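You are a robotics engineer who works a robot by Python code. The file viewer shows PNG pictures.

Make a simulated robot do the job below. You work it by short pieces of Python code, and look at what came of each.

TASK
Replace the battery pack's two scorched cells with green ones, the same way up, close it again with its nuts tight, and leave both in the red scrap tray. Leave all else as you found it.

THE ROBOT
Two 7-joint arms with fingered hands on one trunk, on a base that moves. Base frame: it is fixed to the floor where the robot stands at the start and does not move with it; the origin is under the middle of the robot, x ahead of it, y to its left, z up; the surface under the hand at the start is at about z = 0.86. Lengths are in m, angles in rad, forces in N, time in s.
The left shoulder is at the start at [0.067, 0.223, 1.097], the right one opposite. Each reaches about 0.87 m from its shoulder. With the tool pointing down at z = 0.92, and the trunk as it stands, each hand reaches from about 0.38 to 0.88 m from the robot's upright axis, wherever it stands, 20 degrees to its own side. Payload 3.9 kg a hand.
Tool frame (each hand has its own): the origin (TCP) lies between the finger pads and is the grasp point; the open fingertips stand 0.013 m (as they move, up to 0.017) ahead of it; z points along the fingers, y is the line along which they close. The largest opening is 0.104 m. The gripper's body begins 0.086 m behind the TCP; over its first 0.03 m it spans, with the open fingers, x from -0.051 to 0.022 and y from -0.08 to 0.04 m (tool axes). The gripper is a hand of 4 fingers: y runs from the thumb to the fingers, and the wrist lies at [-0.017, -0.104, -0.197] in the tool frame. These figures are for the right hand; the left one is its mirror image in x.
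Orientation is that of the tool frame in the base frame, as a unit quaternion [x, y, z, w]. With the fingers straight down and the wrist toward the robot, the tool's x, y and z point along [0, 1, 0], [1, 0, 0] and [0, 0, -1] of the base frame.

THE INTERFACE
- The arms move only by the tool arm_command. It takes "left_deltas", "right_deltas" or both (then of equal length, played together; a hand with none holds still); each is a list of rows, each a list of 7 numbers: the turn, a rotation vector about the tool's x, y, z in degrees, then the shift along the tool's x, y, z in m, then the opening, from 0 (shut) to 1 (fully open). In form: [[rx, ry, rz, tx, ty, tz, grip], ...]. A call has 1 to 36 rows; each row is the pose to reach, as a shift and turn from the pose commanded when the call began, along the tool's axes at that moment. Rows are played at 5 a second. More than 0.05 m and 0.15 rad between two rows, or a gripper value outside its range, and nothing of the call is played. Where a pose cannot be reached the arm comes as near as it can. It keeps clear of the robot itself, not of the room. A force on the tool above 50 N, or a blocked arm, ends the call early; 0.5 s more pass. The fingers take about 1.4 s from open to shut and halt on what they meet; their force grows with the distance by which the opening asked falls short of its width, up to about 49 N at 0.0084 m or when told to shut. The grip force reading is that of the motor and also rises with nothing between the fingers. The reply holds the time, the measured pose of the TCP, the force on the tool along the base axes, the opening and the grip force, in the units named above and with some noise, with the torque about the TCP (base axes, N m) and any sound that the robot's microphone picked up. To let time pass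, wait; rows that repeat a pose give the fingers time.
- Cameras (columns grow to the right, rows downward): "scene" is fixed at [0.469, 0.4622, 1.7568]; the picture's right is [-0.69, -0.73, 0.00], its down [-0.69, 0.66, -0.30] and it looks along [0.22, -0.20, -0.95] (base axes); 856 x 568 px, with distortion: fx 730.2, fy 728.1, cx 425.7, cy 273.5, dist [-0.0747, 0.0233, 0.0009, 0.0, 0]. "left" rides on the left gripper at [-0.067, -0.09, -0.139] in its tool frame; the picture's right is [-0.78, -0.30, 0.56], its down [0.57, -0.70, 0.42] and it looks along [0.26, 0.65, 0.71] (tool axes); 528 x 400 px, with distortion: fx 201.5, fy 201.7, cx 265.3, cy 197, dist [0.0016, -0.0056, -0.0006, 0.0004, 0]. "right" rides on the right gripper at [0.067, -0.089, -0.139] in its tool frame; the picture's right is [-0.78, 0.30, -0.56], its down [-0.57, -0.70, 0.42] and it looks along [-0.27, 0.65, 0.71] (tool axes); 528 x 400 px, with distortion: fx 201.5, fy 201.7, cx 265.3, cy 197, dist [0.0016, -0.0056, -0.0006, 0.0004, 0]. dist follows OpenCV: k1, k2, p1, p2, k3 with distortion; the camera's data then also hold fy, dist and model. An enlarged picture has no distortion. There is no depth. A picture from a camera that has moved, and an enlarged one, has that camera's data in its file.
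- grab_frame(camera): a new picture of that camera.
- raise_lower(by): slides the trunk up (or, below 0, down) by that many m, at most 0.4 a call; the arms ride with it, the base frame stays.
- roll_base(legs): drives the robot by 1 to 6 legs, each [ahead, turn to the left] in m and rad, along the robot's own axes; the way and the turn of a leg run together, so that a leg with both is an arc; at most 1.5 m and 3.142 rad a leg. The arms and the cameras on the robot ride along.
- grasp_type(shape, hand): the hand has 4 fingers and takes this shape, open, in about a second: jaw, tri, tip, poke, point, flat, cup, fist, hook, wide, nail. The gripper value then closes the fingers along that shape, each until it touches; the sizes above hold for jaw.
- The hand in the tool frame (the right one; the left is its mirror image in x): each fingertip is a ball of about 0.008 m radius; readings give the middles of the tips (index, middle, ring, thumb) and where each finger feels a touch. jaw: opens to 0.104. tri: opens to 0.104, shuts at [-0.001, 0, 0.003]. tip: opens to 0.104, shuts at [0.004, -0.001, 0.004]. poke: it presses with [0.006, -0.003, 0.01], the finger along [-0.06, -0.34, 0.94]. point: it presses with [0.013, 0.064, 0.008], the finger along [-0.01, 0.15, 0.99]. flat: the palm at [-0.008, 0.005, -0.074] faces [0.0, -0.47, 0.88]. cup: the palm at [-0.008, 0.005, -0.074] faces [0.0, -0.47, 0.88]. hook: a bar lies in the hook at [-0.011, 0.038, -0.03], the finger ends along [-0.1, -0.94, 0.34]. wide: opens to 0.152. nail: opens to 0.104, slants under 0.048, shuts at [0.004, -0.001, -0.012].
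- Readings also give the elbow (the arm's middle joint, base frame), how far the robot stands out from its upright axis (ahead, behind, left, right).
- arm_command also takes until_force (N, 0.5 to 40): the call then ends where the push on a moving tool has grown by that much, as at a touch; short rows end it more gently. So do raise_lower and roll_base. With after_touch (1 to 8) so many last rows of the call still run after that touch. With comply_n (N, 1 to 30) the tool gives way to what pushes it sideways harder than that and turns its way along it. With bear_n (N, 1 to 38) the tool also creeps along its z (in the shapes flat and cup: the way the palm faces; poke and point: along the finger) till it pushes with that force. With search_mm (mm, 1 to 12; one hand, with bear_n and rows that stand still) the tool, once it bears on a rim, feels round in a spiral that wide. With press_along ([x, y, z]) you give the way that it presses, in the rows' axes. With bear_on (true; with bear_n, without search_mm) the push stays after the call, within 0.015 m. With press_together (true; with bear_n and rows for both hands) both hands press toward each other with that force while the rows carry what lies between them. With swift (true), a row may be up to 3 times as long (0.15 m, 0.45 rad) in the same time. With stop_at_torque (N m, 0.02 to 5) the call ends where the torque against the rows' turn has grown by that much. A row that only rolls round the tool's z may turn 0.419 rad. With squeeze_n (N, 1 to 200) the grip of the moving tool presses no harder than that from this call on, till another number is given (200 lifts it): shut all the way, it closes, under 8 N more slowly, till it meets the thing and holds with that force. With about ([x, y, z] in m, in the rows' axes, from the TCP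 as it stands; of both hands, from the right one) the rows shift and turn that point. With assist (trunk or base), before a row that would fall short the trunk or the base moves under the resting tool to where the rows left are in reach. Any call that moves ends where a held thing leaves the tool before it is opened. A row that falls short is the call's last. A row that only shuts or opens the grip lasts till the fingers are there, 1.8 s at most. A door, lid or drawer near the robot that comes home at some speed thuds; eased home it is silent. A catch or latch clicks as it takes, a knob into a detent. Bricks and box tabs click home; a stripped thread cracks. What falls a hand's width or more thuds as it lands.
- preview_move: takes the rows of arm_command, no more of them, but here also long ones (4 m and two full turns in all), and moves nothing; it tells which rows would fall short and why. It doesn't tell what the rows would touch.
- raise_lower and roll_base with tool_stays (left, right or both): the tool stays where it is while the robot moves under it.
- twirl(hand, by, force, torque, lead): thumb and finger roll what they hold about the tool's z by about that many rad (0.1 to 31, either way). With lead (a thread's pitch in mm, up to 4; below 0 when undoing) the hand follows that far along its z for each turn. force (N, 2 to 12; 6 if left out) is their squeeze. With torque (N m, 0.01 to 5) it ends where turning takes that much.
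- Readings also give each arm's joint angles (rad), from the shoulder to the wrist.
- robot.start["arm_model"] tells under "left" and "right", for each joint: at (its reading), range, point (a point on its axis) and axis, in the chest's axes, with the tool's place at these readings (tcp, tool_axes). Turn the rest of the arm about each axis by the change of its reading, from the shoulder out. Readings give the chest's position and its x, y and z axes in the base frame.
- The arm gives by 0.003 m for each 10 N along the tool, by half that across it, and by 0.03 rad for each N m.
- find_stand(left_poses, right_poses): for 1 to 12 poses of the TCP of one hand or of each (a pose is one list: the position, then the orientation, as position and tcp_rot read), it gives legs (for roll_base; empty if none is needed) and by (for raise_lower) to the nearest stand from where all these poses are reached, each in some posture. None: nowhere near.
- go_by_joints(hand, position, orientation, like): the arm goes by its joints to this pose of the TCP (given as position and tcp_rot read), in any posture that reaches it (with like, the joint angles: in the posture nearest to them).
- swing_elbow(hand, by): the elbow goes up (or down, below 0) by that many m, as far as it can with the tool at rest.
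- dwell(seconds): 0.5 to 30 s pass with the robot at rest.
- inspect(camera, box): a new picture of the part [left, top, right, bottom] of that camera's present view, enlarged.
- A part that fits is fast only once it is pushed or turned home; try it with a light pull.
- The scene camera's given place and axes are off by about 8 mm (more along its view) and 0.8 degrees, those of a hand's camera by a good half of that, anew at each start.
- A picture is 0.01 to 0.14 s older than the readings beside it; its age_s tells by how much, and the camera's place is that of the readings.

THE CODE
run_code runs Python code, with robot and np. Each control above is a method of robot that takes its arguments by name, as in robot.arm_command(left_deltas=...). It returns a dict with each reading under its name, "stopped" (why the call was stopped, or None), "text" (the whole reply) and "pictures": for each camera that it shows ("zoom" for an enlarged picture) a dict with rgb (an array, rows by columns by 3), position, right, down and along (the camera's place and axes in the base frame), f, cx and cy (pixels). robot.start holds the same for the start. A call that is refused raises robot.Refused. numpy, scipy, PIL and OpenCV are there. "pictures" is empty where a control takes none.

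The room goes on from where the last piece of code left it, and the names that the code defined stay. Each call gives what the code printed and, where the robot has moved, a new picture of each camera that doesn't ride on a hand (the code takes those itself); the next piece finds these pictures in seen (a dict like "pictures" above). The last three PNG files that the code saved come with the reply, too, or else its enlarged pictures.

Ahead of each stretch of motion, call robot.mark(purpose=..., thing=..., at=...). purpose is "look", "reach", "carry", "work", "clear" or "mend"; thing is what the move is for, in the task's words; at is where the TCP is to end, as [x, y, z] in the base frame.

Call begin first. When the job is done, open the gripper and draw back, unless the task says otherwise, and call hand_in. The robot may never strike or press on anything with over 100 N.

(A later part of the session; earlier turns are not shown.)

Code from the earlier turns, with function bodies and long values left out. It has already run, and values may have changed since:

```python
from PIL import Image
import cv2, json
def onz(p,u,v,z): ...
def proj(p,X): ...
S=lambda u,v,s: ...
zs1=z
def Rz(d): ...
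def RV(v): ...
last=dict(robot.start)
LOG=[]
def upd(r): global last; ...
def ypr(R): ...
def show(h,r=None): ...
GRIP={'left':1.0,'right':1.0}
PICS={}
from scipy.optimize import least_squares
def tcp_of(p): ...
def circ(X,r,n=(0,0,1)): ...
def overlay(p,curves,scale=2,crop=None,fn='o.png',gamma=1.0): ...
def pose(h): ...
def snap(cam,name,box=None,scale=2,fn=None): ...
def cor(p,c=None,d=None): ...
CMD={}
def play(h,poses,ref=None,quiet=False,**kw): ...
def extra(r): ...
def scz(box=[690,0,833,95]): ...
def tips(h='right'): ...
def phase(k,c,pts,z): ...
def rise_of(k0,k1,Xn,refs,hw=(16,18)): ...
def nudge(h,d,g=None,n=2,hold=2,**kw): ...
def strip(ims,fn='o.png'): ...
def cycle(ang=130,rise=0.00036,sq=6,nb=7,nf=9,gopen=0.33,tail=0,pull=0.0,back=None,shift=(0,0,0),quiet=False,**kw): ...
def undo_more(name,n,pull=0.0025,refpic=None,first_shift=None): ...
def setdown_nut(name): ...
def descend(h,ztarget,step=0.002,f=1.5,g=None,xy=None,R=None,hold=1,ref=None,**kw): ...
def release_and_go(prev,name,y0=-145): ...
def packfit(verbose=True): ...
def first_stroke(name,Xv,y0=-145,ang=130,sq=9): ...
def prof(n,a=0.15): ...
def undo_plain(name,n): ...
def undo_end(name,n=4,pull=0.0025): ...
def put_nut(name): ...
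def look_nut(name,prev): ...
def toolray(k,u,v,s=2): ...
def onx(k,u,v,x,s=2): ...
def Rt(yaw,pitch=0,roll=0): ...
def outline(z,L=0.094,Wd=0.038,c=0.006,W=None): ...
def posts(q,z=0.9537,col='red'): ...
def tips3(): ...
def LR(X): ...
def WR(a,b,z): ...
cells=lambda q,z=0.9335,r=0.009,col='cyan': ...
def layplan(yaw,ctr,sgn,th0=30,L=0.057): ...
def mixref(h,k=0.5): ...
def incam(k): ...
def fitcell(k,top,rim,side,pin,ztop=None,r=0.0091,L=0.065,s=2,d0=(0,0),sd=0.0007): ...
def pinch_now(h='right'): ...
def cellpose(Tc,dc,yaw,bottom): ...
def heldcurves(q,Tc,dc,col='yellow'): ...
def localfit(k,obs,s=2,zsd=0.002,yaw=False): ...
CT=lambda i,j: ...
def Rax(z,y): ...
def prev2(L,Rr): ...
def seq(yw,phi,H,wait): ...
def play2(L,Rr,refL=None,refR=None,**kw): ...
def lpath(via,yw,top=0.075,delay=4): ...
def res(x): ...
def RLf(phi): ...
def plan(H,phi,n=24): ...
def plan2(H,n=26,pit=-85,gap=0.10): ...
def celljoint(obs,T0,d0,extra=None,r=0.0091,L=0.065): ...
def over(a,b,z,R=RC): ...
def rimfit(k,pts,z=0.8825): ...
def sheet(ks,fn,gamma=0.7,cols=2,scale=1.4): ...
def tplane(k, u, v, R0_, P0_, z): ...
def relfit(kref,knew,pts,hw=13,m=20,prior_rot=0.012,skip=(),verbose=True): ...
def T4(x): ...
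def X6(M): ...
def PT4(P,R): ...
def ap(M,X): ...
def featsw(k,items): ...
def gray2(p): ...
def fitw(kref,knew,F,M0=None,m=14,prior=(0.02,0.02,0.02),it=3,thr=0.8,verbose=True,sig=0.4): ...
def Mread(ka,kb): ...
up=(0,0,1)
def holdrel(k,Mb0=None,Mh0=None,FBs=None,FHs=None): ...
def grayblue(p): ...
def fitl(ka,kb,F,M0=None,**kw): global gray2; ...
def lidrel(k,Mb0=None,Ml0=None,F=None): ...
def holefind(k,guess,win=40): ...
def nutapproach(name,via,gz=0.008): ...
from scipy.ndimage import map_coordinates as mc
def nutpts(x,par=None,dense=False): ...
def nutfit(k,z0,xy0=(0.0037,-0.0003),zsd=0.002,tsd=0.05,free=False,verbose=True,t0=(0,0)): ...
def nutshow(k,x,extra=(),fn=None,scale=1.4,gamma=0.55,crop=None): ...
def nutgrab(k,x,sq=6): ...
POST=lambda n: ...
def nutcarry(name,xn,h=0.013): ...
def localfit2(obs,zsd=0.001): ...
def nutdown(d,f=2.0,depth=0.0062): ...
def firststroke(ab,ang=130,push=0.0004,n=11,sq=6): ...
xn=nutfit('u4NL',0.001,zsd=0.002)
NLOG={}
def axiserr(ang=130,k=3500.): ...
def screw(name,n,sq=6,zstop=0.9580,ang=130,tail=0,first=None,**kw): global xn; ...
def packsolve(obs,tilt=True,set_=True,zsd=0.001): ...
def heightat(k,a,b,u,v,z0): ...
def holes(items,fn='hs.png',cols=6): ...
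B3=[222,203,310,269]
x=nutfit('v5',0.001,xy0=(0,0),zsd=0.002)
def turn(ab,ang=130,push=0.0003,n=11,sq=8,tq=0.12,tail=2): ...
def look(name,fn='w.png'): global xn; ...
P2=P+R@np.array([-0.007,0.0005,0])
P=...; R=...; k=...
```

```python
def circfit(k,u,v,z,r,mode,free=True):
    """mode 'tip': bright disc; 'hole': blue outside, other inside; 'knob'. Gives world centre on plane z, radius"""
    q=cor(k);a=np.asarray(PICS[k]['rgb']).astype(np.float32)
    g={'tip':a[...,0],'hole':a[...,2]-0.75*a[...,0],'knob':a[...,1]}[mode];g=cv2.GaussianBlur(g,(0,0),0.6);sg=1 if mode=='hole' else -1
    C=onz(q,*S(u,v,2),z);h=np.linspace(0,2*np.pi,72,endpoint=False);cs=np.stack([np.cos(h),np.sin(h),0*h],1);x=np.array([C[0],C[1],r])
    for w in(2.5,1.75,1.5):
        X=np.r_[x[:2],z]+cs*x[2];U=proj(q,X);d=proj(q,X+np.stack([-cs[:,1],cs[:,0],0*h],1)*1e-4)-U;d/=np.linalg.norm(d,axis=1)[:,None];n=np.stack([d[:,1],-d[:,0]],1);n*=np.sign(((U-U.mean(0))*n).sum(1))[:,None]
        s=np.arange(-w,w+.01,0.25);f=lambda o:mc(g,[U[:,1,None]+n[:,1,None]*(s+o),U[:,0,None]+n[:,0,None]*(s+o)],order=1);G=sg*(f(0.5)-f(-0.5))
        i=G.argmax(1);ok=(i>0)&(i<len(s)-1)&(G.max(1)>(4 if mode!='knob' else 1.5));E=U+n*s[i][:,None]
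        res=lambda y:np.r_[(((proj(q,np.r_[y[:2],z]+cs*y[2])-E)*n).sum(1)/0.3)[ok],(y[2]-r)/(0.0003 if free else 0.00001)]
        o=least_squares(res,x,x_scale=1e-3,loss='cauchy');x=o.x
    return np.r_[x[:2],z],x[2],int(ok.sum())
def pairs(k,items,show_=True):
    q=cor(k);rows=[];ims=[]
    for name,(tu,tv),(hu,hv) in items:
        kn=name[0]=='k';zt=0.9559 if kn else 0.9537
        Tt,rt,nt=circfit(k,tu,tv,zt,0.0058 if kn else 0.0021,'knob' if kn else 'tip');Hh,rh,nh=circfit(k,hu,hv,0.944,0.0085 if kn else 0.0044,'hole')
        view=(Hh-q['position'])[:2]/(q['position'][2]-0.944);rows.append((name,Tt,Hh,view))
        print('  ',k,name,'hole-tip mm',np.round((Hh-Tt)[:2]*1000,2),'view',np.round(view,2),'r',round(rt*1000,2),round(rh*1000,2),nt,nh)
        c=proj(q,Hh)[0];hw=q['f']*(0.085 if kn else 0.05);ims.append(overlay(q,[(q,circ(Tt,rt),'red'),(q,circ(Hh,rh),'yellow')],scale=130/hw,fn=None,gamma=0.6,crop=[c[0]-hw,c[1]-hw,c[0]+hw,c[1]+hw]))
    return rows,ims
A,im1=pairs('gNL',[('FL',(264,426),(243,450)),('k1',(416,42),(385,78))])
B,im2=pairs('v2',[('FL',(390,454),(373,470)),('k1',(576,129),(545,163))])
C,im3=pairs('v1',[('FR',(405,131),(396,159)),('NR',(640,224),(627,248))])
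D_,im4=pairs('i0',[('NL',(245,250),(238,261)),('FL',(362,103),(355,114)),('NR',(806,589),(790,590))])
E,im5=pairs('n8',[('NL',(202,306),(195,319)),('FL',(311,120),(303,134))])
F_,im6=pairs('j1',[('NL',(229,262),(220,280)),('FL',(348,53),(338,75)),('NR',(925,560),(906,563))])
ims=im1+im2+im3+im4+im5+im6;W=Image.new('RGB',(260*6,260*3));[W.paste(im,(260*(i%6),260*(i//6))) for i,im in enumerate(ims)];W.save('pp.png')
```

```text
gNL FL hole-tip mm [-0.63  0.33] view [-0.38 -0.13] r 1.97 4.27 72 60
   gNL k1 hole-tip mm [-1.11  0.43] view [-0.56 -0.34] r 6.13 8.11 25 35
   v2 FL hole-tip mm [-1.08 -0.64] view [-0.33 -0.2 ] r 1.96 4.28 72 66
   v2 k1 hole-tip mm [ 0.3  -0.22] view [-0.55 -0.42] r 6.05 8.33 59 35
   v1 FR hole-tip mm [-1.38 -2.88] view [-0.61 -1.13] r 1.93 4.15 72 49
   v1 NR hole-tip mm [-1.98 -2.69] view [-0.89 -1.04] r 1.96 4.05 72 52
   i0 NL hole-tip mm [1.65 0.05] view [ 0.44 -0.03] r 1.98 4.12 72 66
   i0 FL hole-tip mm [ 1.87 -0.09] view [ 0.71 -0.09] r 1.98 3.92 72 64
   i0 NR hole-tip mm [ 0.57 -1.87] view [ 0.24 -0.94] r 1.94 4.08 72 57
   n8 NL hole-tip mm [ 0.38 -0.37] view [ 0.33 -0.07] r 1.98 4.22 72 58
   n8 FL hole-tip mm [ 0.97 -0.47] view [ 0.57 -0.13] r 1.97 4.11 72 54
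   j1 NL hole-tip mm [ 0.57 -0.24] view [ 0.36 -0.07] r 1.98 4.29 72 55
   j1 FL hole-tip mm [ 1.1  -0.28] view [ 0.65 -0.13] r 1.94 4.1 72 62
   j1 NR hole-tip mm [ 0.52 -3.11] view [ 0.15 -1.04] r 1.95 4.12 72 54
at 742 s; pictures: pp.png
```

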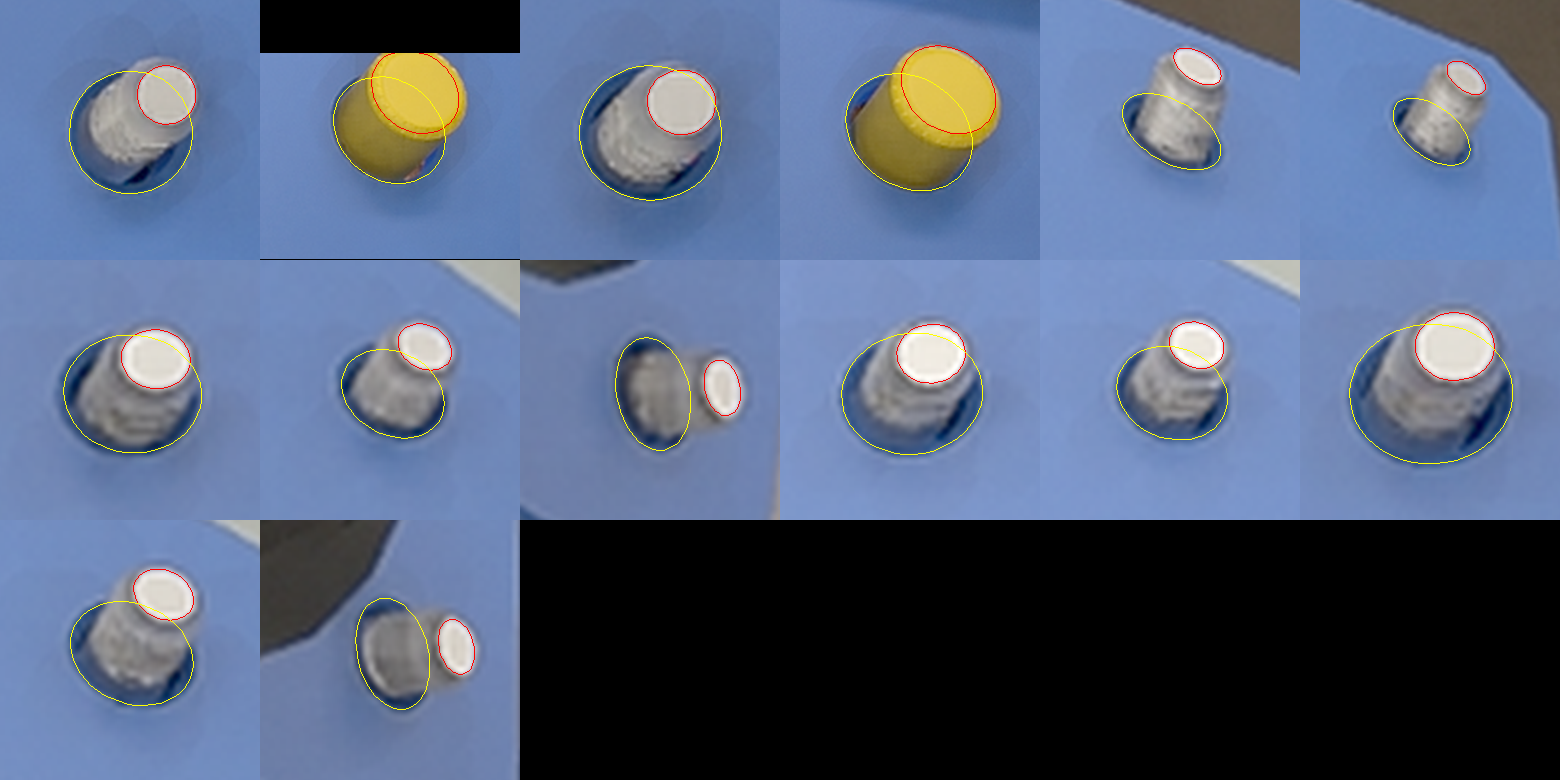

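```python
keys=set()
for r in LOG: keys|=set(r.keys())
print(sorted(keys))
for r in LOG:
    for l in r.get('text','').split('\n'):
        if any(w in l.lower() for w in('sound','heard','click','crack','thud','microph')): print(r['time_s'],l)
for k in ('a0','a1p','a1r','a2r','a2l','a2k','zr0','zr1','a3l','pr'): print(k,PICS[k]['cam'],PICS[k]['f'],PICS[k]['state']['time_s'])
sheet(['a1p','a1r','a2r','a2l','a2k','a3l'],'as.png',gamma=0.5,cols=3,scale=1.0)
overlay(zs1,[],scale=3,crop=[250,0,700,260],fn='zs1.png',gamma=0.45)
```

```text
['chest axes', 'chest position', 'fingers rolled', "left joints allow a turn about the tool's z of", 'left_elbow', 'left_fingertips', 'left_ft_force', 'left_gripper_force', 'left_gripper_width', 'left_joint angles', 'left_mean force', 'left_position', 'left_shape', 'left_tcp_rot', 'left_touch', 'left_wrist_torque', "right joints allow a turn about the tool's z of", 'right_elbow', 'right_fingertips', 'right_ft_force', 'right_gripper_force', 'right_gripper_width', 'right_joint angles', 'right_mean force', 'right_position', 'right_shape', 'right_tcp_rot', 'right_touch', 'right_wrist_torque', 'robot x, y, heading', 'stands out', 'stopped', 'stopped in row 10 (right hand)', 'stopped in row 11 (right hand)', 'stopped in row 12 (right hand)', 'stopped in row 19 (right hand)', 'stopped in row 4 (right hand)', 'stopped in row 6 (right hand)', 'stopped in row 7 (right hand)', 'stopped in row 8 (right hand)', 'stopped in row 9 (right hand)', 'strokes', 'text', 'time_s', 'trunk travel left (down, up)']
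a0 right 201.5 0.9
a1p right 883.6 3.6
a1r right 550.1 3.6
a2r right 804.2 5.3
a2l right 558.1 5.3
a2k right 775.8 5.3
zr0 right 658.9 0.9
zr1 right 1056.2 0.9
a3l right 563.0 6.3
pr right 201.5 0.9
at 742 s; pictures: as.png, zs1.png
```

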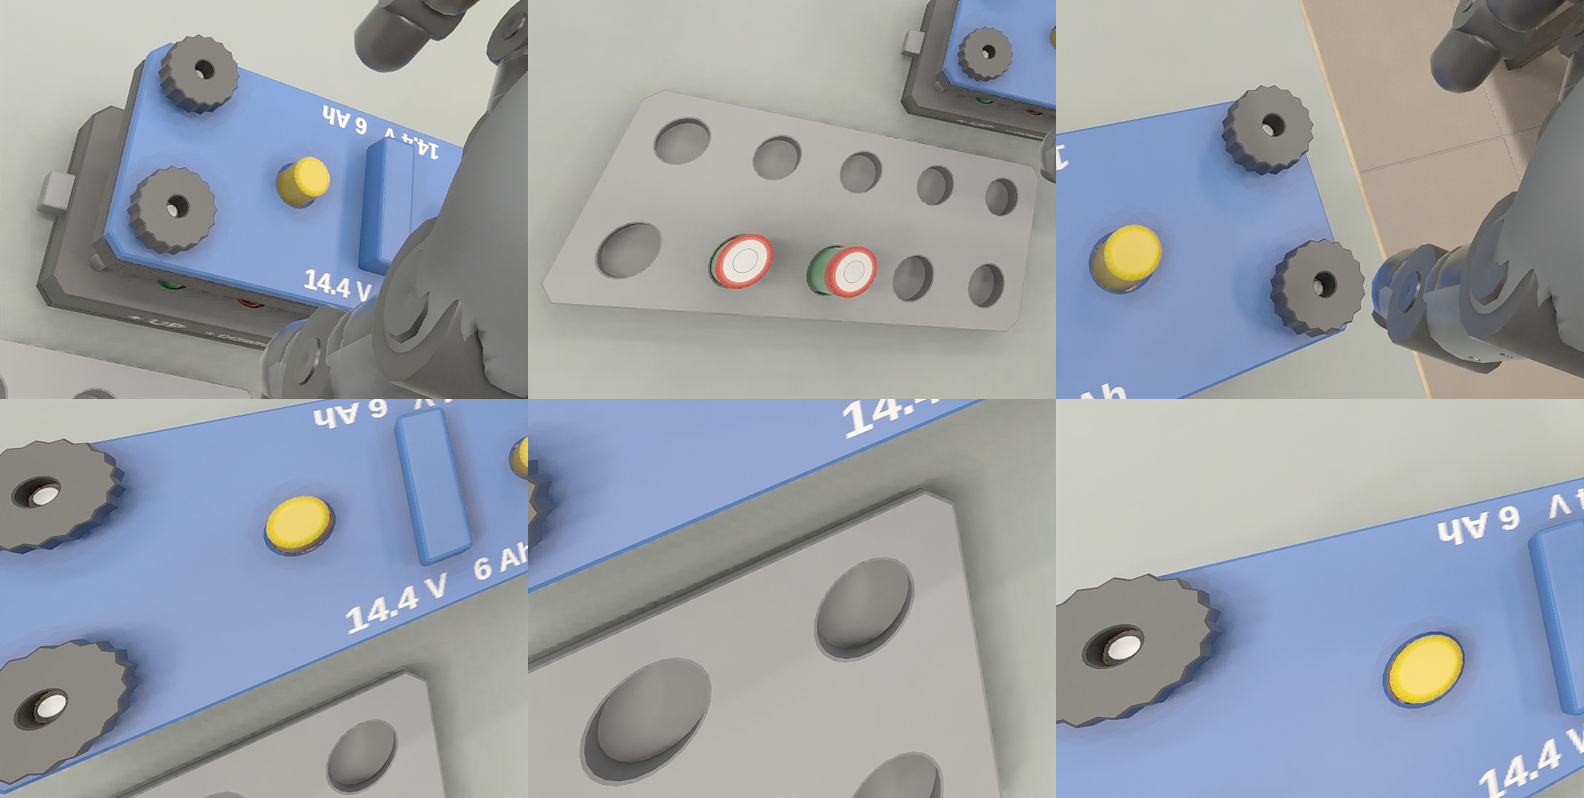

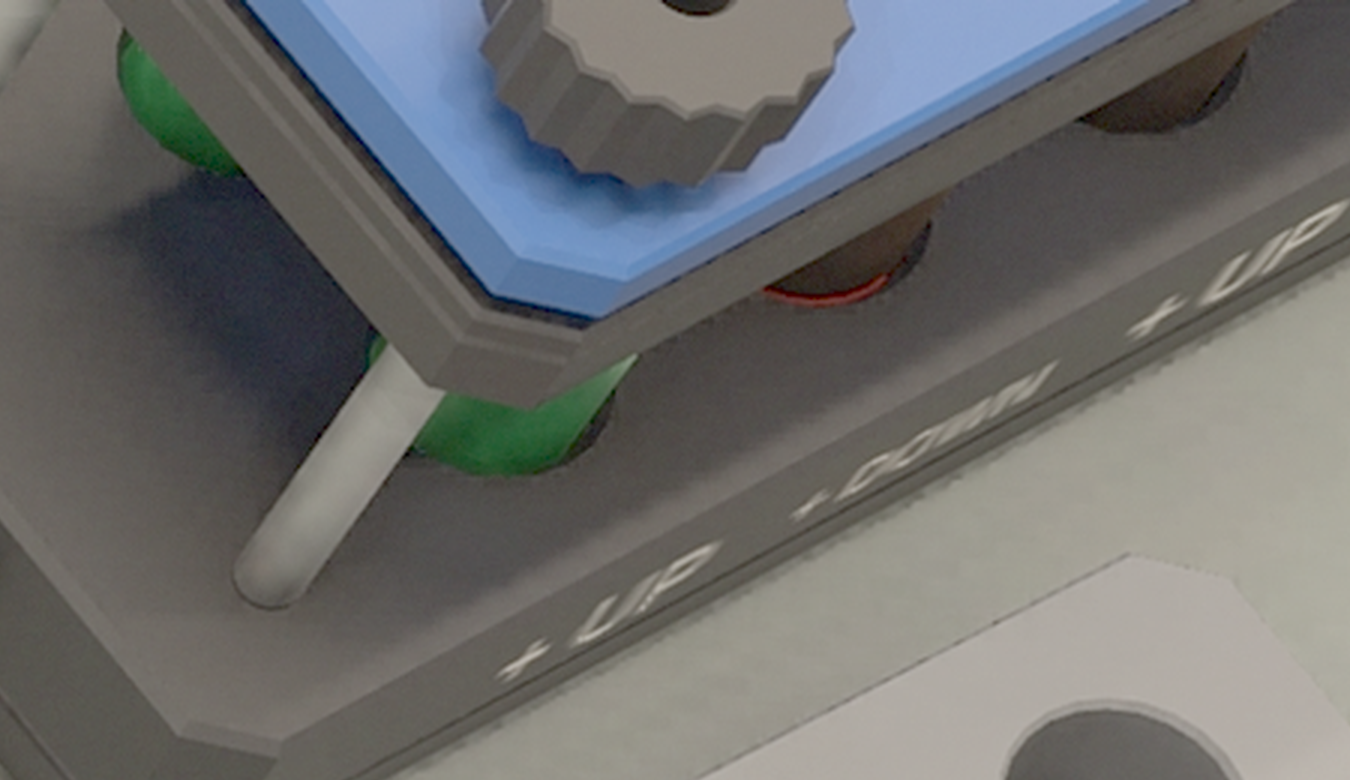

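```python
overlay(cor('s1NL'),[],fn='s1NL.png',gamma=0.55)
obs=[('v6',(.08,.024,.9537),499,14),('v6',(.08,-.024,.9537),634,80),('v6',(.034,0,.9559),574,146),('v6',(-.034,0,.9559),575,345),('v6',(-.08,.024,.9537),460,508),('v6',(-.08,-.024,.9594),667,529)]
Wf=packsolve(obs,tilt=False)
for k,x_,_ in NLOG['NL'][8:]:
    print(k,round(np.degrees(x_[5])%20,1),round(ypr(tcp_of(PICS[k])[1])[0],2))
for r in LOG:
    if 'strokes' in r: print(r['text'][-500:])
```

```text
pack [ 0.6081 -0.3877] yaw -14.78 dz -0.79 tilt [ 0.12 -0.  ] [ 1.6 -1.2  0.7 -1.5 -0.8  1.3 -3.4  0.6  2.2 -0.7 -0.1  1.  -0.8  1.1 -0. ]
wNL8 9.1 -140.15
wNL9 7.5 -139.95
wNL10 11.9 -140.05
wNL11 18.1 -140.2
wNL12 6.0 -138.64
wNL13 1.3 -129.3
wNL14 15.2 -129.23
ps: [[0.009, 0.0277, 0.0043], [-0.0111, -0.0031, -0.0466], [-0.0304, -0.0068, -0.0544], [-0.0006, -0.0301, 0.0028]]
right_joint angles: [1.225, 1.34, -1.0, 1.262, -2.183, 1.784, -1.545]
right_elbow: [0.2524, -0.4566, 1.1374]
trunk travel left (down, up): [-0.55, 0.39]
robot x, y, heading: [0.0012, 0.0007, -0.005]
stands out: [0.686, 0.237, 0.555, 0.529]
chest position: [-0.0, -0.0003, 1.0976]
chest axes: [[1.0, 0.0, -0.0001], [0.0, 1.0, 0.0], [0.0001, 0.0, 1.0]]
fingers rolled: -1.606
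strokes: 3
at 742 s; pictures: s1NL.png
```

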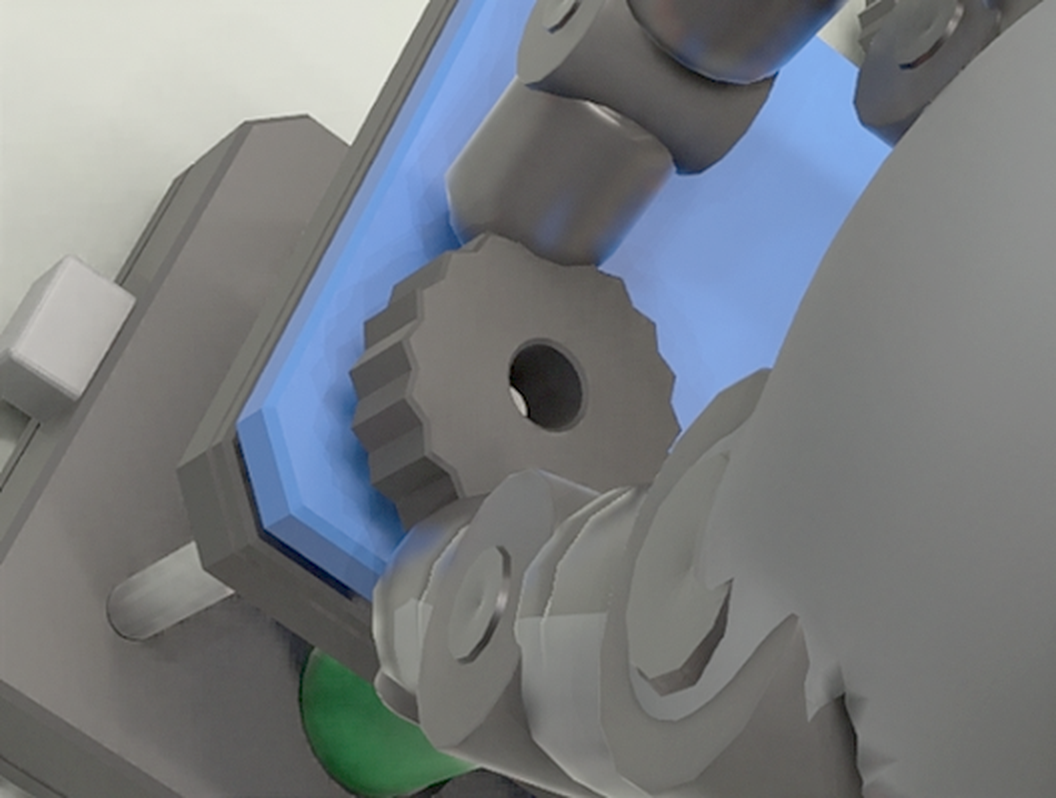

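```python
Fs=featsw('s1NL',[(128,615,(0,0,0.8825),up,16),(280,122,(0,0,0.8825),up,22),(72,268,(0,0,0.885),up,16),(120,303,(0,0,0.885),up,14),(66,395,(0,0,0.885),up,16),(350,765,(0,0,0.8825),up,26)])
x1=nutfit('s1NL',0.001,zsd=0.002);Ps,Rs=tcp_of(PICS['s1NL']);axis=Rs.T@[0,0,1.]
def nutheight(k,xy0=(0.003,0.0004),dyaw=0,z0=0.001):
    x=nutfit(k,z0,xy0=xy0,zsd=0.002,verbose=False)
    M0=Mread('s1NL',k);P,R=tcp_of(PICS[k]);Rw=R.T@Rz(dyaw)@Rs;M0[:3,:3]=Rw;M0[:3,3]=x[:3]-Rw@x1[:3]+R.T@np.array([0,0,-((P+R@x[:3])[2]-0.9574)])
    M=fitw('s1NL',k,Fs,M0,prior=(0.003,0.003,0.01),m=25,thr=0.75)
    t=incam(k);o=t['position'];d=x[:3]-o;d/=np.linalg.norm(d);A0=ap(M,x1[:3]);ax=M[:3,:3]@axis
    s=np.linalg.lstsq(np.stack([ax,-d],1),o-A0,rcond=None)[0];print('      ',k,'nut above s1NL by mm',round(s[0]*1000,2),'miss',round(np.linalg.norm(A0+ax*s[0]-o-d*s[1])*1000,2),'by size',round((x[:3]-A0)@ax*1000,2))
nutheight('s2NL');nutheight('h0');nutheight('u3NL',dyaw=0.3);nutheight('v4',xy0=(0,0),dyaw=-4.5);nutheight('v5',xy0=(-0.001,0.001),dyaw=-4.5)
```

```text
nut s1NL top mm [2.04 0.36 1.62] tilt [ 0.  -0.1] phase 3.4 n 60 med 0.25 
   s1NL -> s2NL mm [0.97 1.21 1.75] deg [-0.16 -0.06  0.17] [0.99, 1.0, 0.98, 1.0, 1.0, 0.88] rms 0.77
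       s2NL nut above s1NL by mm 1.91 miss 0.04 by size 3.08
   s1NL -> h0 mm [0.21 0.67 7.36] deg [-0.   -0.02 -0.34] [0.98, 0.99, 0.99, 0.99, 0.99, -0.58] rms 0.4
       h0 nut above s1NL by mm 8.2 miss 0.3 by size 7.4
   s1NL -> u3NL mm [-0.64  1.22  6.82] deg [-0.46 -0.01 -0.1 ] [0.98, 1.0, 0.98, 1.0, 1.0, 0.85] rms 1.35
       u3NL nut above s1NL by mm 5.62 miss 0.14 by size 7.03
   s1NL -> v4 mm [-3.69 -0.84 -0.11] deg [-0.17  0.07  2.18] [0.97, 1.0, 0.98, 1.0, 1.0, 0.05] rms 0.26
       v4 nut above s1NL by mm 0.79 miss 0.18 by size 1.94
   s1NL -> v5 mm [-4.    1.1   1.35] deg [-0.19  0.05  2.22] [0.98, 1.0, 0.97, 1.0, 1.0, -0.75] rms 0.33
       v5 nut above s1NL by mm 0.84 miss 0.21 by size 1.24
at 742 s; pictures: none, as the robot has not moved
```

```python
sheet(['g0','gFL'],'g0.png',gamma=0.55,scale=2)
p=scz();PICS['zs2']=p;overlay(p,[],scale=3,crop=[200,0,650,260],fn='zs2.png',gamma=0.45)
overlay(cor('h2'),[],fn='h2.png',gamma=0.55)
```

```text
at 742 s; pictures: zs2.png, h2.png
```

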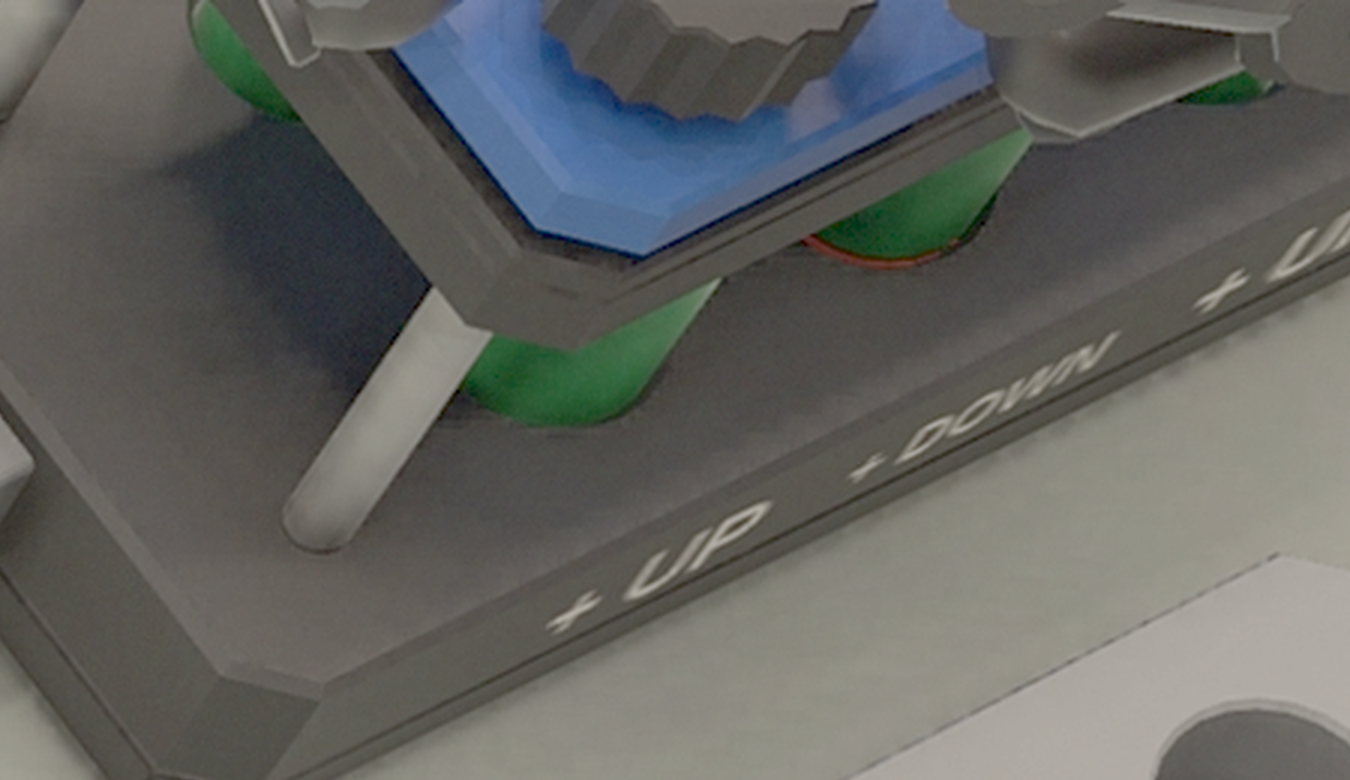

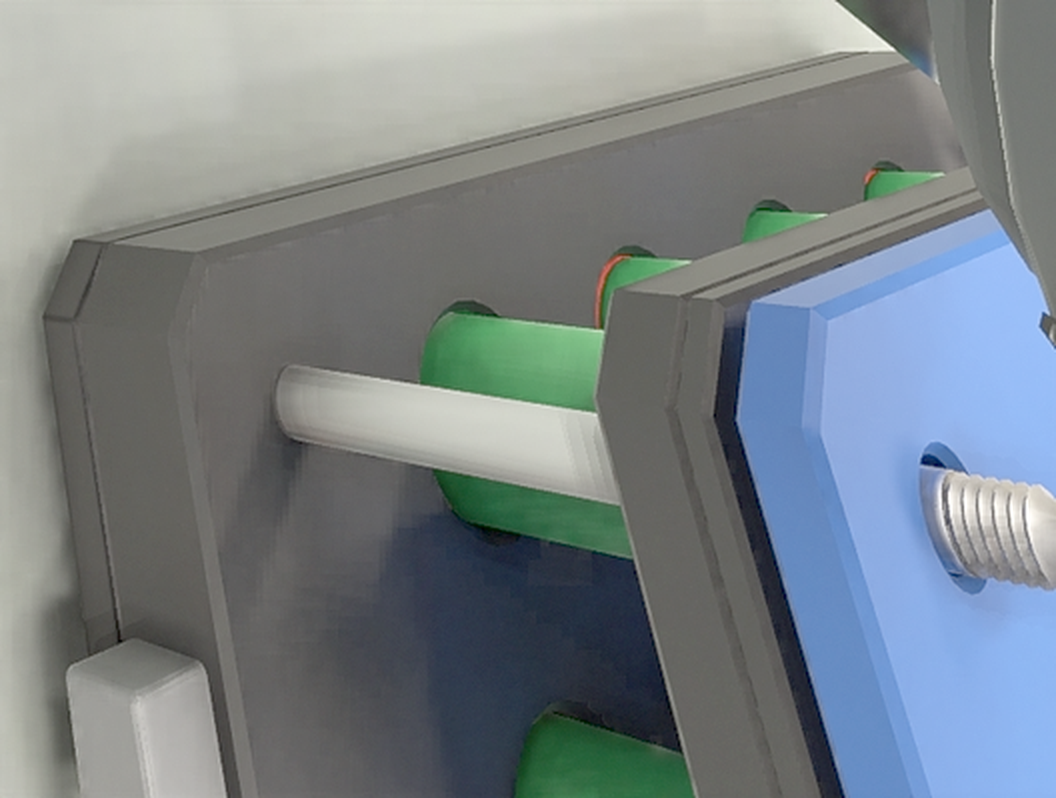

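```python
Fl=featsw('s1NL',[(258,420,(0,0,0.945),up,12),(285,522,(0,0,0.945),up,12)]);Fh=featsw('s1NL',[(192,465,(0,0,0.930),up,10),(215,565,(0,0,0.930),up,10)])
def shiftof(kref,k,M,F):
    ta=incam(kref);tb=incam(k);ga=gray2(PICS[kref]);gb=gray2(PICS[k]);out=[];Mi=np.linalg.inv(M);P,R=tcp_of(PICS[kref]);mm=12
    for X,n,hw in F:
        Xn=ap(M,X);nn=M[:3,:3]@n;c=proj(tb,Xn)[0];ci=np.round(c).astype(int);l,t_,r_,b_=ci[0]-hw,ci[1]-hw,ci[0]+hw+1,ci[1]+hw+1
        def onpl(U,V):
            D=((U-tb['cx'])/tb['f'])[...,None]*tb['right']+((V-tb['cy'])/tb['f'])[...,None]*tb['down']+tb['along'];o=tb['position'];return o+D*(((Xn-o)@nn)/(D@nn))[...,None]
        U,V=np.meshgrid(np.arange(l,r_),np.arange(t_,b_));w=proj(ta,ap(Mi,onpl(U,V).reshape(-1,3))).reshape(*U.shape,2).astype(np.float32)
        tp=cv2.remap(ga,w[...,0],w[...,1],cv2.INTER_CUBIC);res=cv2.matchTemplate(gb[t_-mm:b_+mm,l-mm:r_+mm],tp,cv2.TM_CCOEFF_NORMED);_,mx,_,(x,y)=cv2.minMaxLoc(res)
        sub=lambda v:0.5*(v[0]-v[2])/(v[0]-2*v[1]+v[2]) if len(v)==3 else 0
        c2=c+[x+sub(res[y,x-1:x+2])-mm,y+sub(res[y-1:y+2,x])-mm];d=R@(ap(Mi,onpl(np.array(c2[0]),np.array(c2[1])))-X);d=Rz(-12.5).T@d
        out.append((round(-d[1]*1000,2),round(d[0]*1000,2),round(mx,2)))
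    return out
def cmp(k,xy0=(0.003,0.0004),dyaw=0):
    x=nutfit(k,0.001,xy0=xy0,zsd=0.002,verbose=False);M0=Mread('s1NL',k);P,R=tcp_of(PICS[k]);Rw=R.T@Rz(dyaw)@Rs;M0[:3,:3]=Rw;M0[:3,3]=x[:3]-Rw@x1[:3]+R.T@np.array([0,0,-((P+R@x[:3])[2]-0.9574)])
    M=fitw('s1NL',k,Fs[:5],M0,prior=(0.003,0.003,0.01),m=25,thr=0.75,verbose=False);print(k,'lid (a,b)',shiftof('s1NL',k,M,Fl),'holder',shiftof('s1NL',k,M,Fh),'nut',shiftof('s1NL',k,M,[(x1[:3],axis,30)]))
cmp('s2NL');cmp('h0');cmp('u3NL',dyaw=0.3);cmp('v4',(0,0),-4.5);cmp('v5',(-0.001,0.001),-4.5)
v=(Ps+Rs@Fl[0][0]-cor('s1NL')['position']);v=Rz(-12.5).T@v;print('view a,b',v[1]/v[2],-v[0]/v[2])
# scene camera, before and now
PICS['zs1']=zs1
for p,yaw,pts in((zs1,-12.95,dict(foot=(272,583,.8825),hold=(540,406,.9277),hold2=(430,385,.9277),lid=(627,275,.946),lid2=(520,255,.946))),(PICS['zs2'],-14.78,dict(foot=(318,523,.8825),hold=(578,345,.9277),hold2=(470,322,.9277),lid=(668,215,.946),lid2=(562,195,.946)))):
    x0=250 if p is zs1 else 200;q=cor(p);Xs={n:onz(q,(u+.5)/3-.5+x0,(v+.5)/3-.5,z) for n,(u,v,z) in pts.items()}
    print({n:np.round(((Rz(yaw).T@(X-Xs['foot']))[[1,0]]*[-1000,1000]),1).tolist() for n,X in Xs.items()},'view',np.round((Rz(yaw).T@(Xs['lid']-q['position']))[[1,0]]*[-1,1]/0.81,2))
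```

```text
s2NL lid (a,b) [(np.float64(0.15), np.float64(0.11), 1.0), (np.float64(0.15), np.float64(0.08), 1.0)] holder [(np.float64(0.04), np.float64(0.02), 0.99), (np.float64(0.05), np.float64(0.1), 0.99)] nut [(np.float64(0.51), np.float64(0.73), 0.97)]
h0 lid (a,b) [(np.float64(-0.09), np.float64(-0.02), 0.99), (np.float64(-0.04), np.float64(-0.07), 0.98)] holder [(np.float64(-0.21), np.float64(-0.16), 0.98), (np.float64(-0.15), np.float64(-0.14), 0.98)] nut [(np.float64(2.21), np.float64(5.34), 0.87)]
u3NL lid (a,b) [(np.float64(0.62), np.float64(-0.62), 0.99), (np.float64(0.63), np.float64(-0.57), 0.99)] holder [(np.float64(-0.32), np.float64(-0.5), 0.99), (np.float64(-0.31), np.float64(-0.49), 0.99)] nut [(np.float64(1.18), np.float64(2.9), 0.9)]
v4 lid (a,b) [(np.float64(0.63), np.float64(-0.65), 0.99), (np.float64(0.77), np.float64(-0.57), 0.98)] holder [(np.float64(-0.29), np.float64(-0.45), 0.99), (np.float64(-0.27), np.float64(-0.51), 0.99)] nut [(np.float64(0.06), np.float64(0.48), 0.97)]
v5 lid (a,b) [(np.float64(0.68), np.float64(-0.55), 0.99), (np.float64(0.67), np.float64(-0.56), 0.99)] holder [(np.float64(-0.26), np.float64(-0.38), 0.99), (np.float64(-0.15), np.float64(-0.44), 1.0)] nut [(np.float64(0.1), np.float64(0.47), 0.96)]
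view a,b 0.2865107637704037 0.5506977903607094
{'foot': [-0.0, 0.0], 'hold': [-8.3, -13.3], 'hold2': [-14.7, -7.3], 'lid': [-10.5, -13.6], 'lid2': [-16.6, -7.9]} view [0.88 0.36]
{'foot': [-0.0, 0.0], 'hold': [-8.1, -13.6], 'hold2': [-14.5, -7.7], 'lid': [-10.1, -14.3], 'lid2': [-16.3, -8.8]} view [0.86 0.39]
at 742 s; pictures: none, as the robot has not moved
```

```python
def edgeh(k,xy0=(0.003,0.0004)):
    x=nutfit(k,0.001,xy0=xy0,zsd=0.002,verbose=False);q=cor(k);P,R=tcp_of(PICS[k]);a=np.asarray(PICS[k]['rgb']).astype(np.float32);s=cv2.GaussianBlur((a[...,2]-a[...,0])/(a.sum(2)+20),(0,0),0.7)
    A=[];B=[]
    for v in range(3,30,2):
        row=s[v,190:300];i=np.where((row[:-1]>0.1)&(row[1:]<=0.1))[0]
        if len(i): i=i[0];A.append(onz(q,190+i+(row[i]-0.1)/(row[i]-row[i+1]),v,0.946)[:2])
    for u in range(5,120,4):
        col=s[250:395,u];i=np.where((col[:-1]>0.1)&(col[1:]<=0.1))[0]
        if len(i): i=i[0];B.append(onz(q,u,250+i+(col[i]-0.1)/(col[i]-col[i+1]),0.943)[:2])
    A=np.array(A);B=np.array(B);d=np.linalg.svd(B-B.mean(0))[2][0];d*=np.sign(d[0]);yaw=np.degrees(np.arctan2(d[1],d[0]))
    uv=proj(incam(k),x[:3])[0];N=onz(q,*uv,0.9586)[:2];vb=-((N-q['position'][:2])@d)/(q['position'][2]-0.9586)
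    b=np.median((N-A)@d);print(k,'pack yaw',round(yaw,2),'b mm',round(b*1000,2),'height mm',round((0.0148-b)/vb*1000,2),'angle on pack',round((np.degrees(x[5])-ypr(R)[0]+yaw)%20,1))
for k in ['s0NL','u4NL']+[f'wNL{i}' for i in range(12)]: edgeh(k)
edgeh('wNL14',(0,0))
```

```text
s0NL pack yaw -12.76 b mm 12.85 height mm 2.6 angle on pack 9.6
u4NL pack yaw -12.37 b mm 9.85 height mm 6.62 angle on pack 9.8
wNL0 pack yaw -12.39 b mm 10.17 height mm 6.14 angle on pack 11.0
wNL1 pack yaw -12.2 b mm 10.45 height mm 5.78 angle on pack 11.1
wNL2 pack yaw -12.17 b mm 10.61 height mm 5.54 angle on pack 9.5
wNL3 pack yaw -12.06 b mm 10.93 height mm 5.13 angle on pack 15.3
wNL4 pack yaw -12.17 b mm 11.06 height mm 4.96 angle on pack 4.8
wNL5 pack yaw -11.61 b mm 11.09 height mm 4.8 angle on pack 0.2
wNL6 pack yaw -11.45 b mm 11.48 height mm 4.43 angle on pack 3.4
wNL7 pack yaw -11.53 b mm 11.69 height mm 4.12 angle on pack 10.1
wNL8 pack yaw -11.49 b mm 11.94 height mm 3.76 angle on pack 17.8
wNL9 pack yaw -11.61 b mm 12.13 height mm 3.54 angle on pack 15.9
wNL10 pack yaw -11.69 b mm 12.25 height mm 3.35 angle on pack 0.2
wNL11 pack yaw -11.53 b mm 12.37 height mm 3.22 angle on pack 6.8
wNL14 pack yaw -14.97 b mm 6.09 height mm 12.87 angle on pack 9.4
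at 742 s; pictures: none, as the robot has not moved
```

```python
def edgeh2(k,xy0=(0.003,0.0004),z0=0.001):
    x=nutfit(k,z0,xy0=xy0,zsd=0.002,verbose=False);q=cor(k);P,R=tcp_of(PICS[k]);a=np.asarray(PICS[k]['rgb']).astype(np.float32);s=cv2.GaussianBlur((a[...,2]-a[...,0])/(a.sum(2)+20),(0,0),0.7)
    uv=proj(incam(k),x[:3])[0];N=onz(q,*uv,0.9586)
    def scan(p0,p1):
        t=np.linspace(0,1,200);X=p0[None]+(p1-p0)[None]*t[:,None];U=proj(q,X)
        if U.min()<1 or U[:,0].max()>526 or U[:,1].max()>397: return None
        v=mc(s,U[:,::-1].T,order=1);lum=mc(a[...,0],U[:,::-1].T,order=1);i=np.where((v[:-1]>0.1)&(v[1:]<=0.1))[0]
        return (X[i[0]][:2],lum[min(199,i[0]+25)]) if len(i) and v[0]>0.1 else None
    yaw=YAWG
    for it in range(2):
        Rr=Rz(yaw);Wl=lambda a_,b_,z:np.r_[N[:2],z]+Rr@np.array([b_,-a_,0])
        B=[o[0] for b_ in np.arange(0.010,0.04,0.001) for o in[scan(Wl(-0.012,b_,0.943),Wl(-0.024,b_,0.943))] if o];B=np.array(B);d=np.linalg.svd(B-B.mean(0))[2][0];d*=np.sign(d[0]);yaw=np.degrees(np.arctan2(d[1],d[0]))
    A=[o[0] for a_ in np.arange(0.006,0.045,0.001) for o in[scan(Wl(a_,-0.009,0.946),Wl(a_,-0.017,0.946))] if o and o[1]>60];A=np.array(A)
    vb=-((N-q['position'])[:2]@d)/(q['position'][2]-0.9586);bs=(N[:2]-A)@d;b=np.median(bs)
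    print(k,'pack yaw',round(yaw,2),'b mm',round(b*1000,2),len(A),round(bs.std()*1000,2),'vb',round(vb,3),'height mm',round((0.0132-b)/vb*1000,2),'angle on pack',round((np.degrees(x[5])-ypr(R)[0]+yaw)%20,1))
YAWG=-12
for k in('s0NL','wNL9','wNL10','wNL11'): edgeh2(k)
YAWG=-17;edgeh2('wNL12',(0.0166,-0.0101),0.003);YAWG=-15;edgeh2('wNL14',(0,0))
```

```text
s0NL pack yaw -12.88 b mm 12.74 8 0.03 vb 0.751 height mm 0.62 angle on pack 9.5
wNL9 pack yaw -12.14 b mm 11.81 8 0.02 vb 0.751 height mm 1.85 angle on pack 15.4
wNL10 pack yaw -12.35 b mm 11.83 8 0.03 vb 0.76 height mm 1.8 angle on pack 19.6
wNL11 pack yaw -12.06 b mm 12.01 8 0.02 vb 0.752 height mm 1.58 angle on pack 6.3
wNL12 pack yaw -18.87 b mm 11.79 17 0.23 vb 0.588 height mm 2.39 angle on pack 4.7
Traceback (most recent call last):
  File "code162", line 18, in <module>
    YAWG=-17;edgeh2('wNL12',(0.0166,-0.0101),0.003);YAWG=-15;edgeh2('wNL14',(0,0))
                                                             ~~~~~~^^^^^^^^^^^^^^^
  File "code162", line 14, in edgeh2
    vb=-((N-q['position'])[:2]@d)/(q['position'][2]-0.9586);bs=(N[:2]-A)@d;b=np.median(bs)
                                                                ~~~~~^~
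ValueError: operands could not be broadcast together with shapes (2,) (0,)
at 742 s; pictures: none, as the robot has not moved
```

```python
def windback(ab,ang,dz=0.0,g=0.36,shift=(0,0),n=7):
    P,R=CMD['right'];ab=np.array([ab[0],ab[1],0.0]);s=R.T@np.array([shift[0],shift[1],dz])
    rows=[[0,0,0,0,0,0,g]] if GRIP['right']<0.2 else []
    rows+=[[0,0,-4.0,*map(float,s),g]]+[[0,0,float(-4-(ang-4)*t),*map(float,s),g] for t in prof(n)];rows+=[rows[-1]]
    r=upd(robot.arm_command(right_deltas=rows,about=list(map(float,ab))));GRIP['right']=g
    R2=R@RV([0,0,-ang]);CMD['right']=(P+R@ab+R@s-R2@ab,R2);show('right');return r
xa=xn.copy();ab0=np.array([-0.0002,0.0005])
windback(ab0,114,dz=-0.0022)
k=look('NL');xb=xn.copy()
# true axis in the tool frame from the two views: c_b-ab0 = Rz(+ang)(c_a-ab0), camera reading = c+bias
A2=RV([0,0,114])[:2,:2];bias=np.linalg.solve(np.eye(2)-A2,(xb[:2]-ab0)-A2@(xa[:2]-ab0));print('camera bias mm',np.round(bias*1000,2))
```

```text
t=744.0 right p=[ 0.6065 -0.3044  0.9593] ypr=[-14.95   0.07  -0.09] F=[0.4, -0.4, -0.3] T=[0.02, -0.01, -0.01] w=0.0366 gf=0.0 stop=None
  nut wNL15 top mm [-1.14  0.96  0.27] tilt [0.3 0.4] phase 9.4 n 74 med 0.19 
      world [ 0.6071 -0.3058  0.959 ]
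camera bias mm [-0.49  0.08]
at 744 s; pictures: scene, w.png
```

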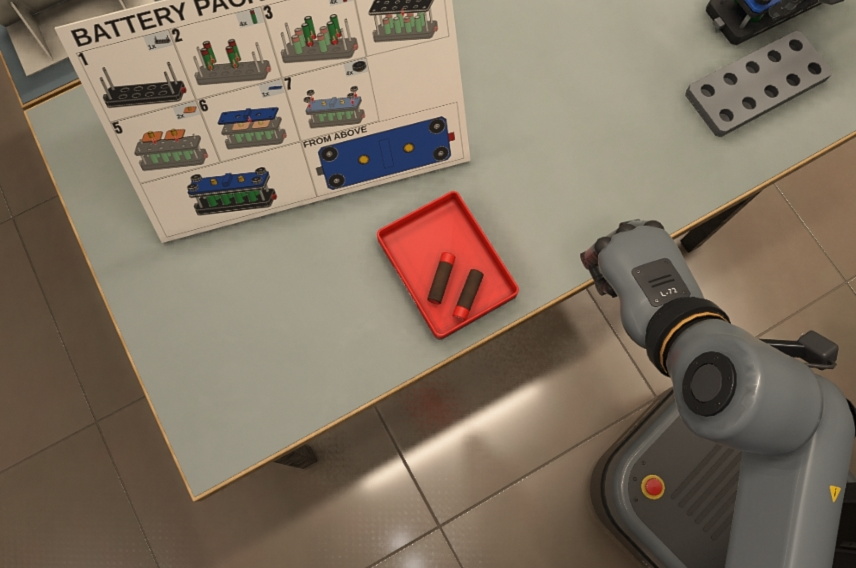

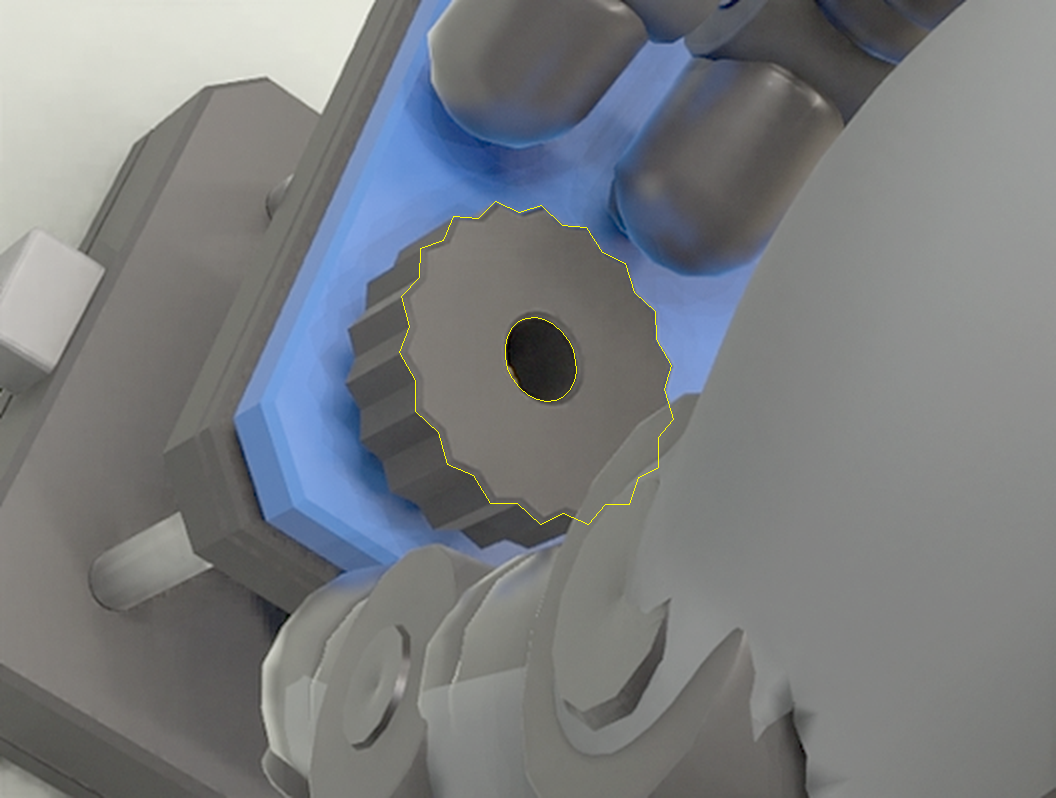

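```python
cmp('wNL15',(-0.001,0.001),-2.3)
P,R=CMD['right']
r=play('right',[(P,R,0.27),(P,R,0.0),(P,R,0.0),(P,R,0.0)],ref=(P,R),squeeze_n=16);print(last['right_fingertips'])
k=look('NL',fn='wa.png');cmp(k,(-0.001,0.001),-2.3)
r=turn((xn[0]+0.0005,xn[1]-0.0003),ang=45,push=0,n=9,sq=16,tq=0.18,tail=1)
k=look('NL')
```

```text
wNL15 lid (a,b) [(np.float64(0.72), np.float64(-0.56), 0.98), (np.float64(0.86), np.float64(-0.49), 0.97)] holder [(np.float64(-0.11), np.float64(-0.88), 0.95), (np.float64(-0.23), np.float64(-0.33), 0.98)] nut [(np.float64(0.32), np.float64(0.1), 0.95)]
t=745.8 right p=[ 0.6057 -0.3049  0.9589] ypr=[-15.11   0.07  -0.09] F=[-2.5, 1.5, 0.2] T=[-0.03, -0.01, -0.03] w=0.0221 gf=16.4 stop=None
   >> left_mean force: [0.08, -0.08, 0.2] | right_mean force: [-1.43, 0.52, 0.05] | right_touch: [[0.0056, 0.0126, 0.0027], [-0.009, 0.0115, 0.0028], -, [-0.0015, -0.0109, 0.0021]] | right joints allow a turn about the tool's z of: [2.618, -0.349]
[[0.0088, 0.0172, 0.0033], [-0.0111, 0.0174, 0.0028], [-0.0299, -0.006, -0.0629], [-0.0001, -0.0157, 0.0016]]
  nut wNL16 top mm [-2.03  3.26  1.26] tilt [-0.1 -0.2] phase 9.2 n 62 med 0.38 
      world [ 0.6083 -0.3077  0.9576]
wNL16 lid (a,b) [(np.float64(0.61), np.float64(-0.61), 0.98), (np.float64(0.59), np.float64(-0.64), 0.98)] holder [(np.float64(-0.06), np.float64(-0.64), 0.95), (np.float64(-0.27), np.float64(-0.44), 0.98)] nut [(np.float64(0.17), np.float64(0.06), 0.95)]
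t=747.8 right p=[ 0.6066 -0.3014  0.9588] ypr=[-42.2   -0.55   0.38] F=[0.5, 2.4, -1.1] T=[0.0, -0.03, 0.17] w=0.0203 gf=16.8 stop=stopped in row 6 (right hand): the torque grew by the amount asked; the commanded pose is now the measured one
   >> right_touch: [[0.0041, 0.0134, 0.0027], [-0.0075, 0.0134, 0.0029], -, [-0.0008, -0.0103, 0.0017]] | right joints allow a turn about the tool's z of: [2.269, -0.873] | stopped in row 6 (right hand): the torque grew by the amount asked; the commanded pose is now the measured one
   [[0.0083, 0.0166, 0.0029], [-0.0112, 0.0182, 0.0018], [-0.0296, -0.0043, -0.064], [-0.001, -0.016, 0.0018]]
  nut wNL17 top mm [-3.22  2.95  1.04] tilt [ 0.7 -0.7] phase 3.1 n 56 med 0.24 
      world [ 0.6066 -0.3058  0.9578]
at 748 s; pictures: scene, wa.png, w.png
```

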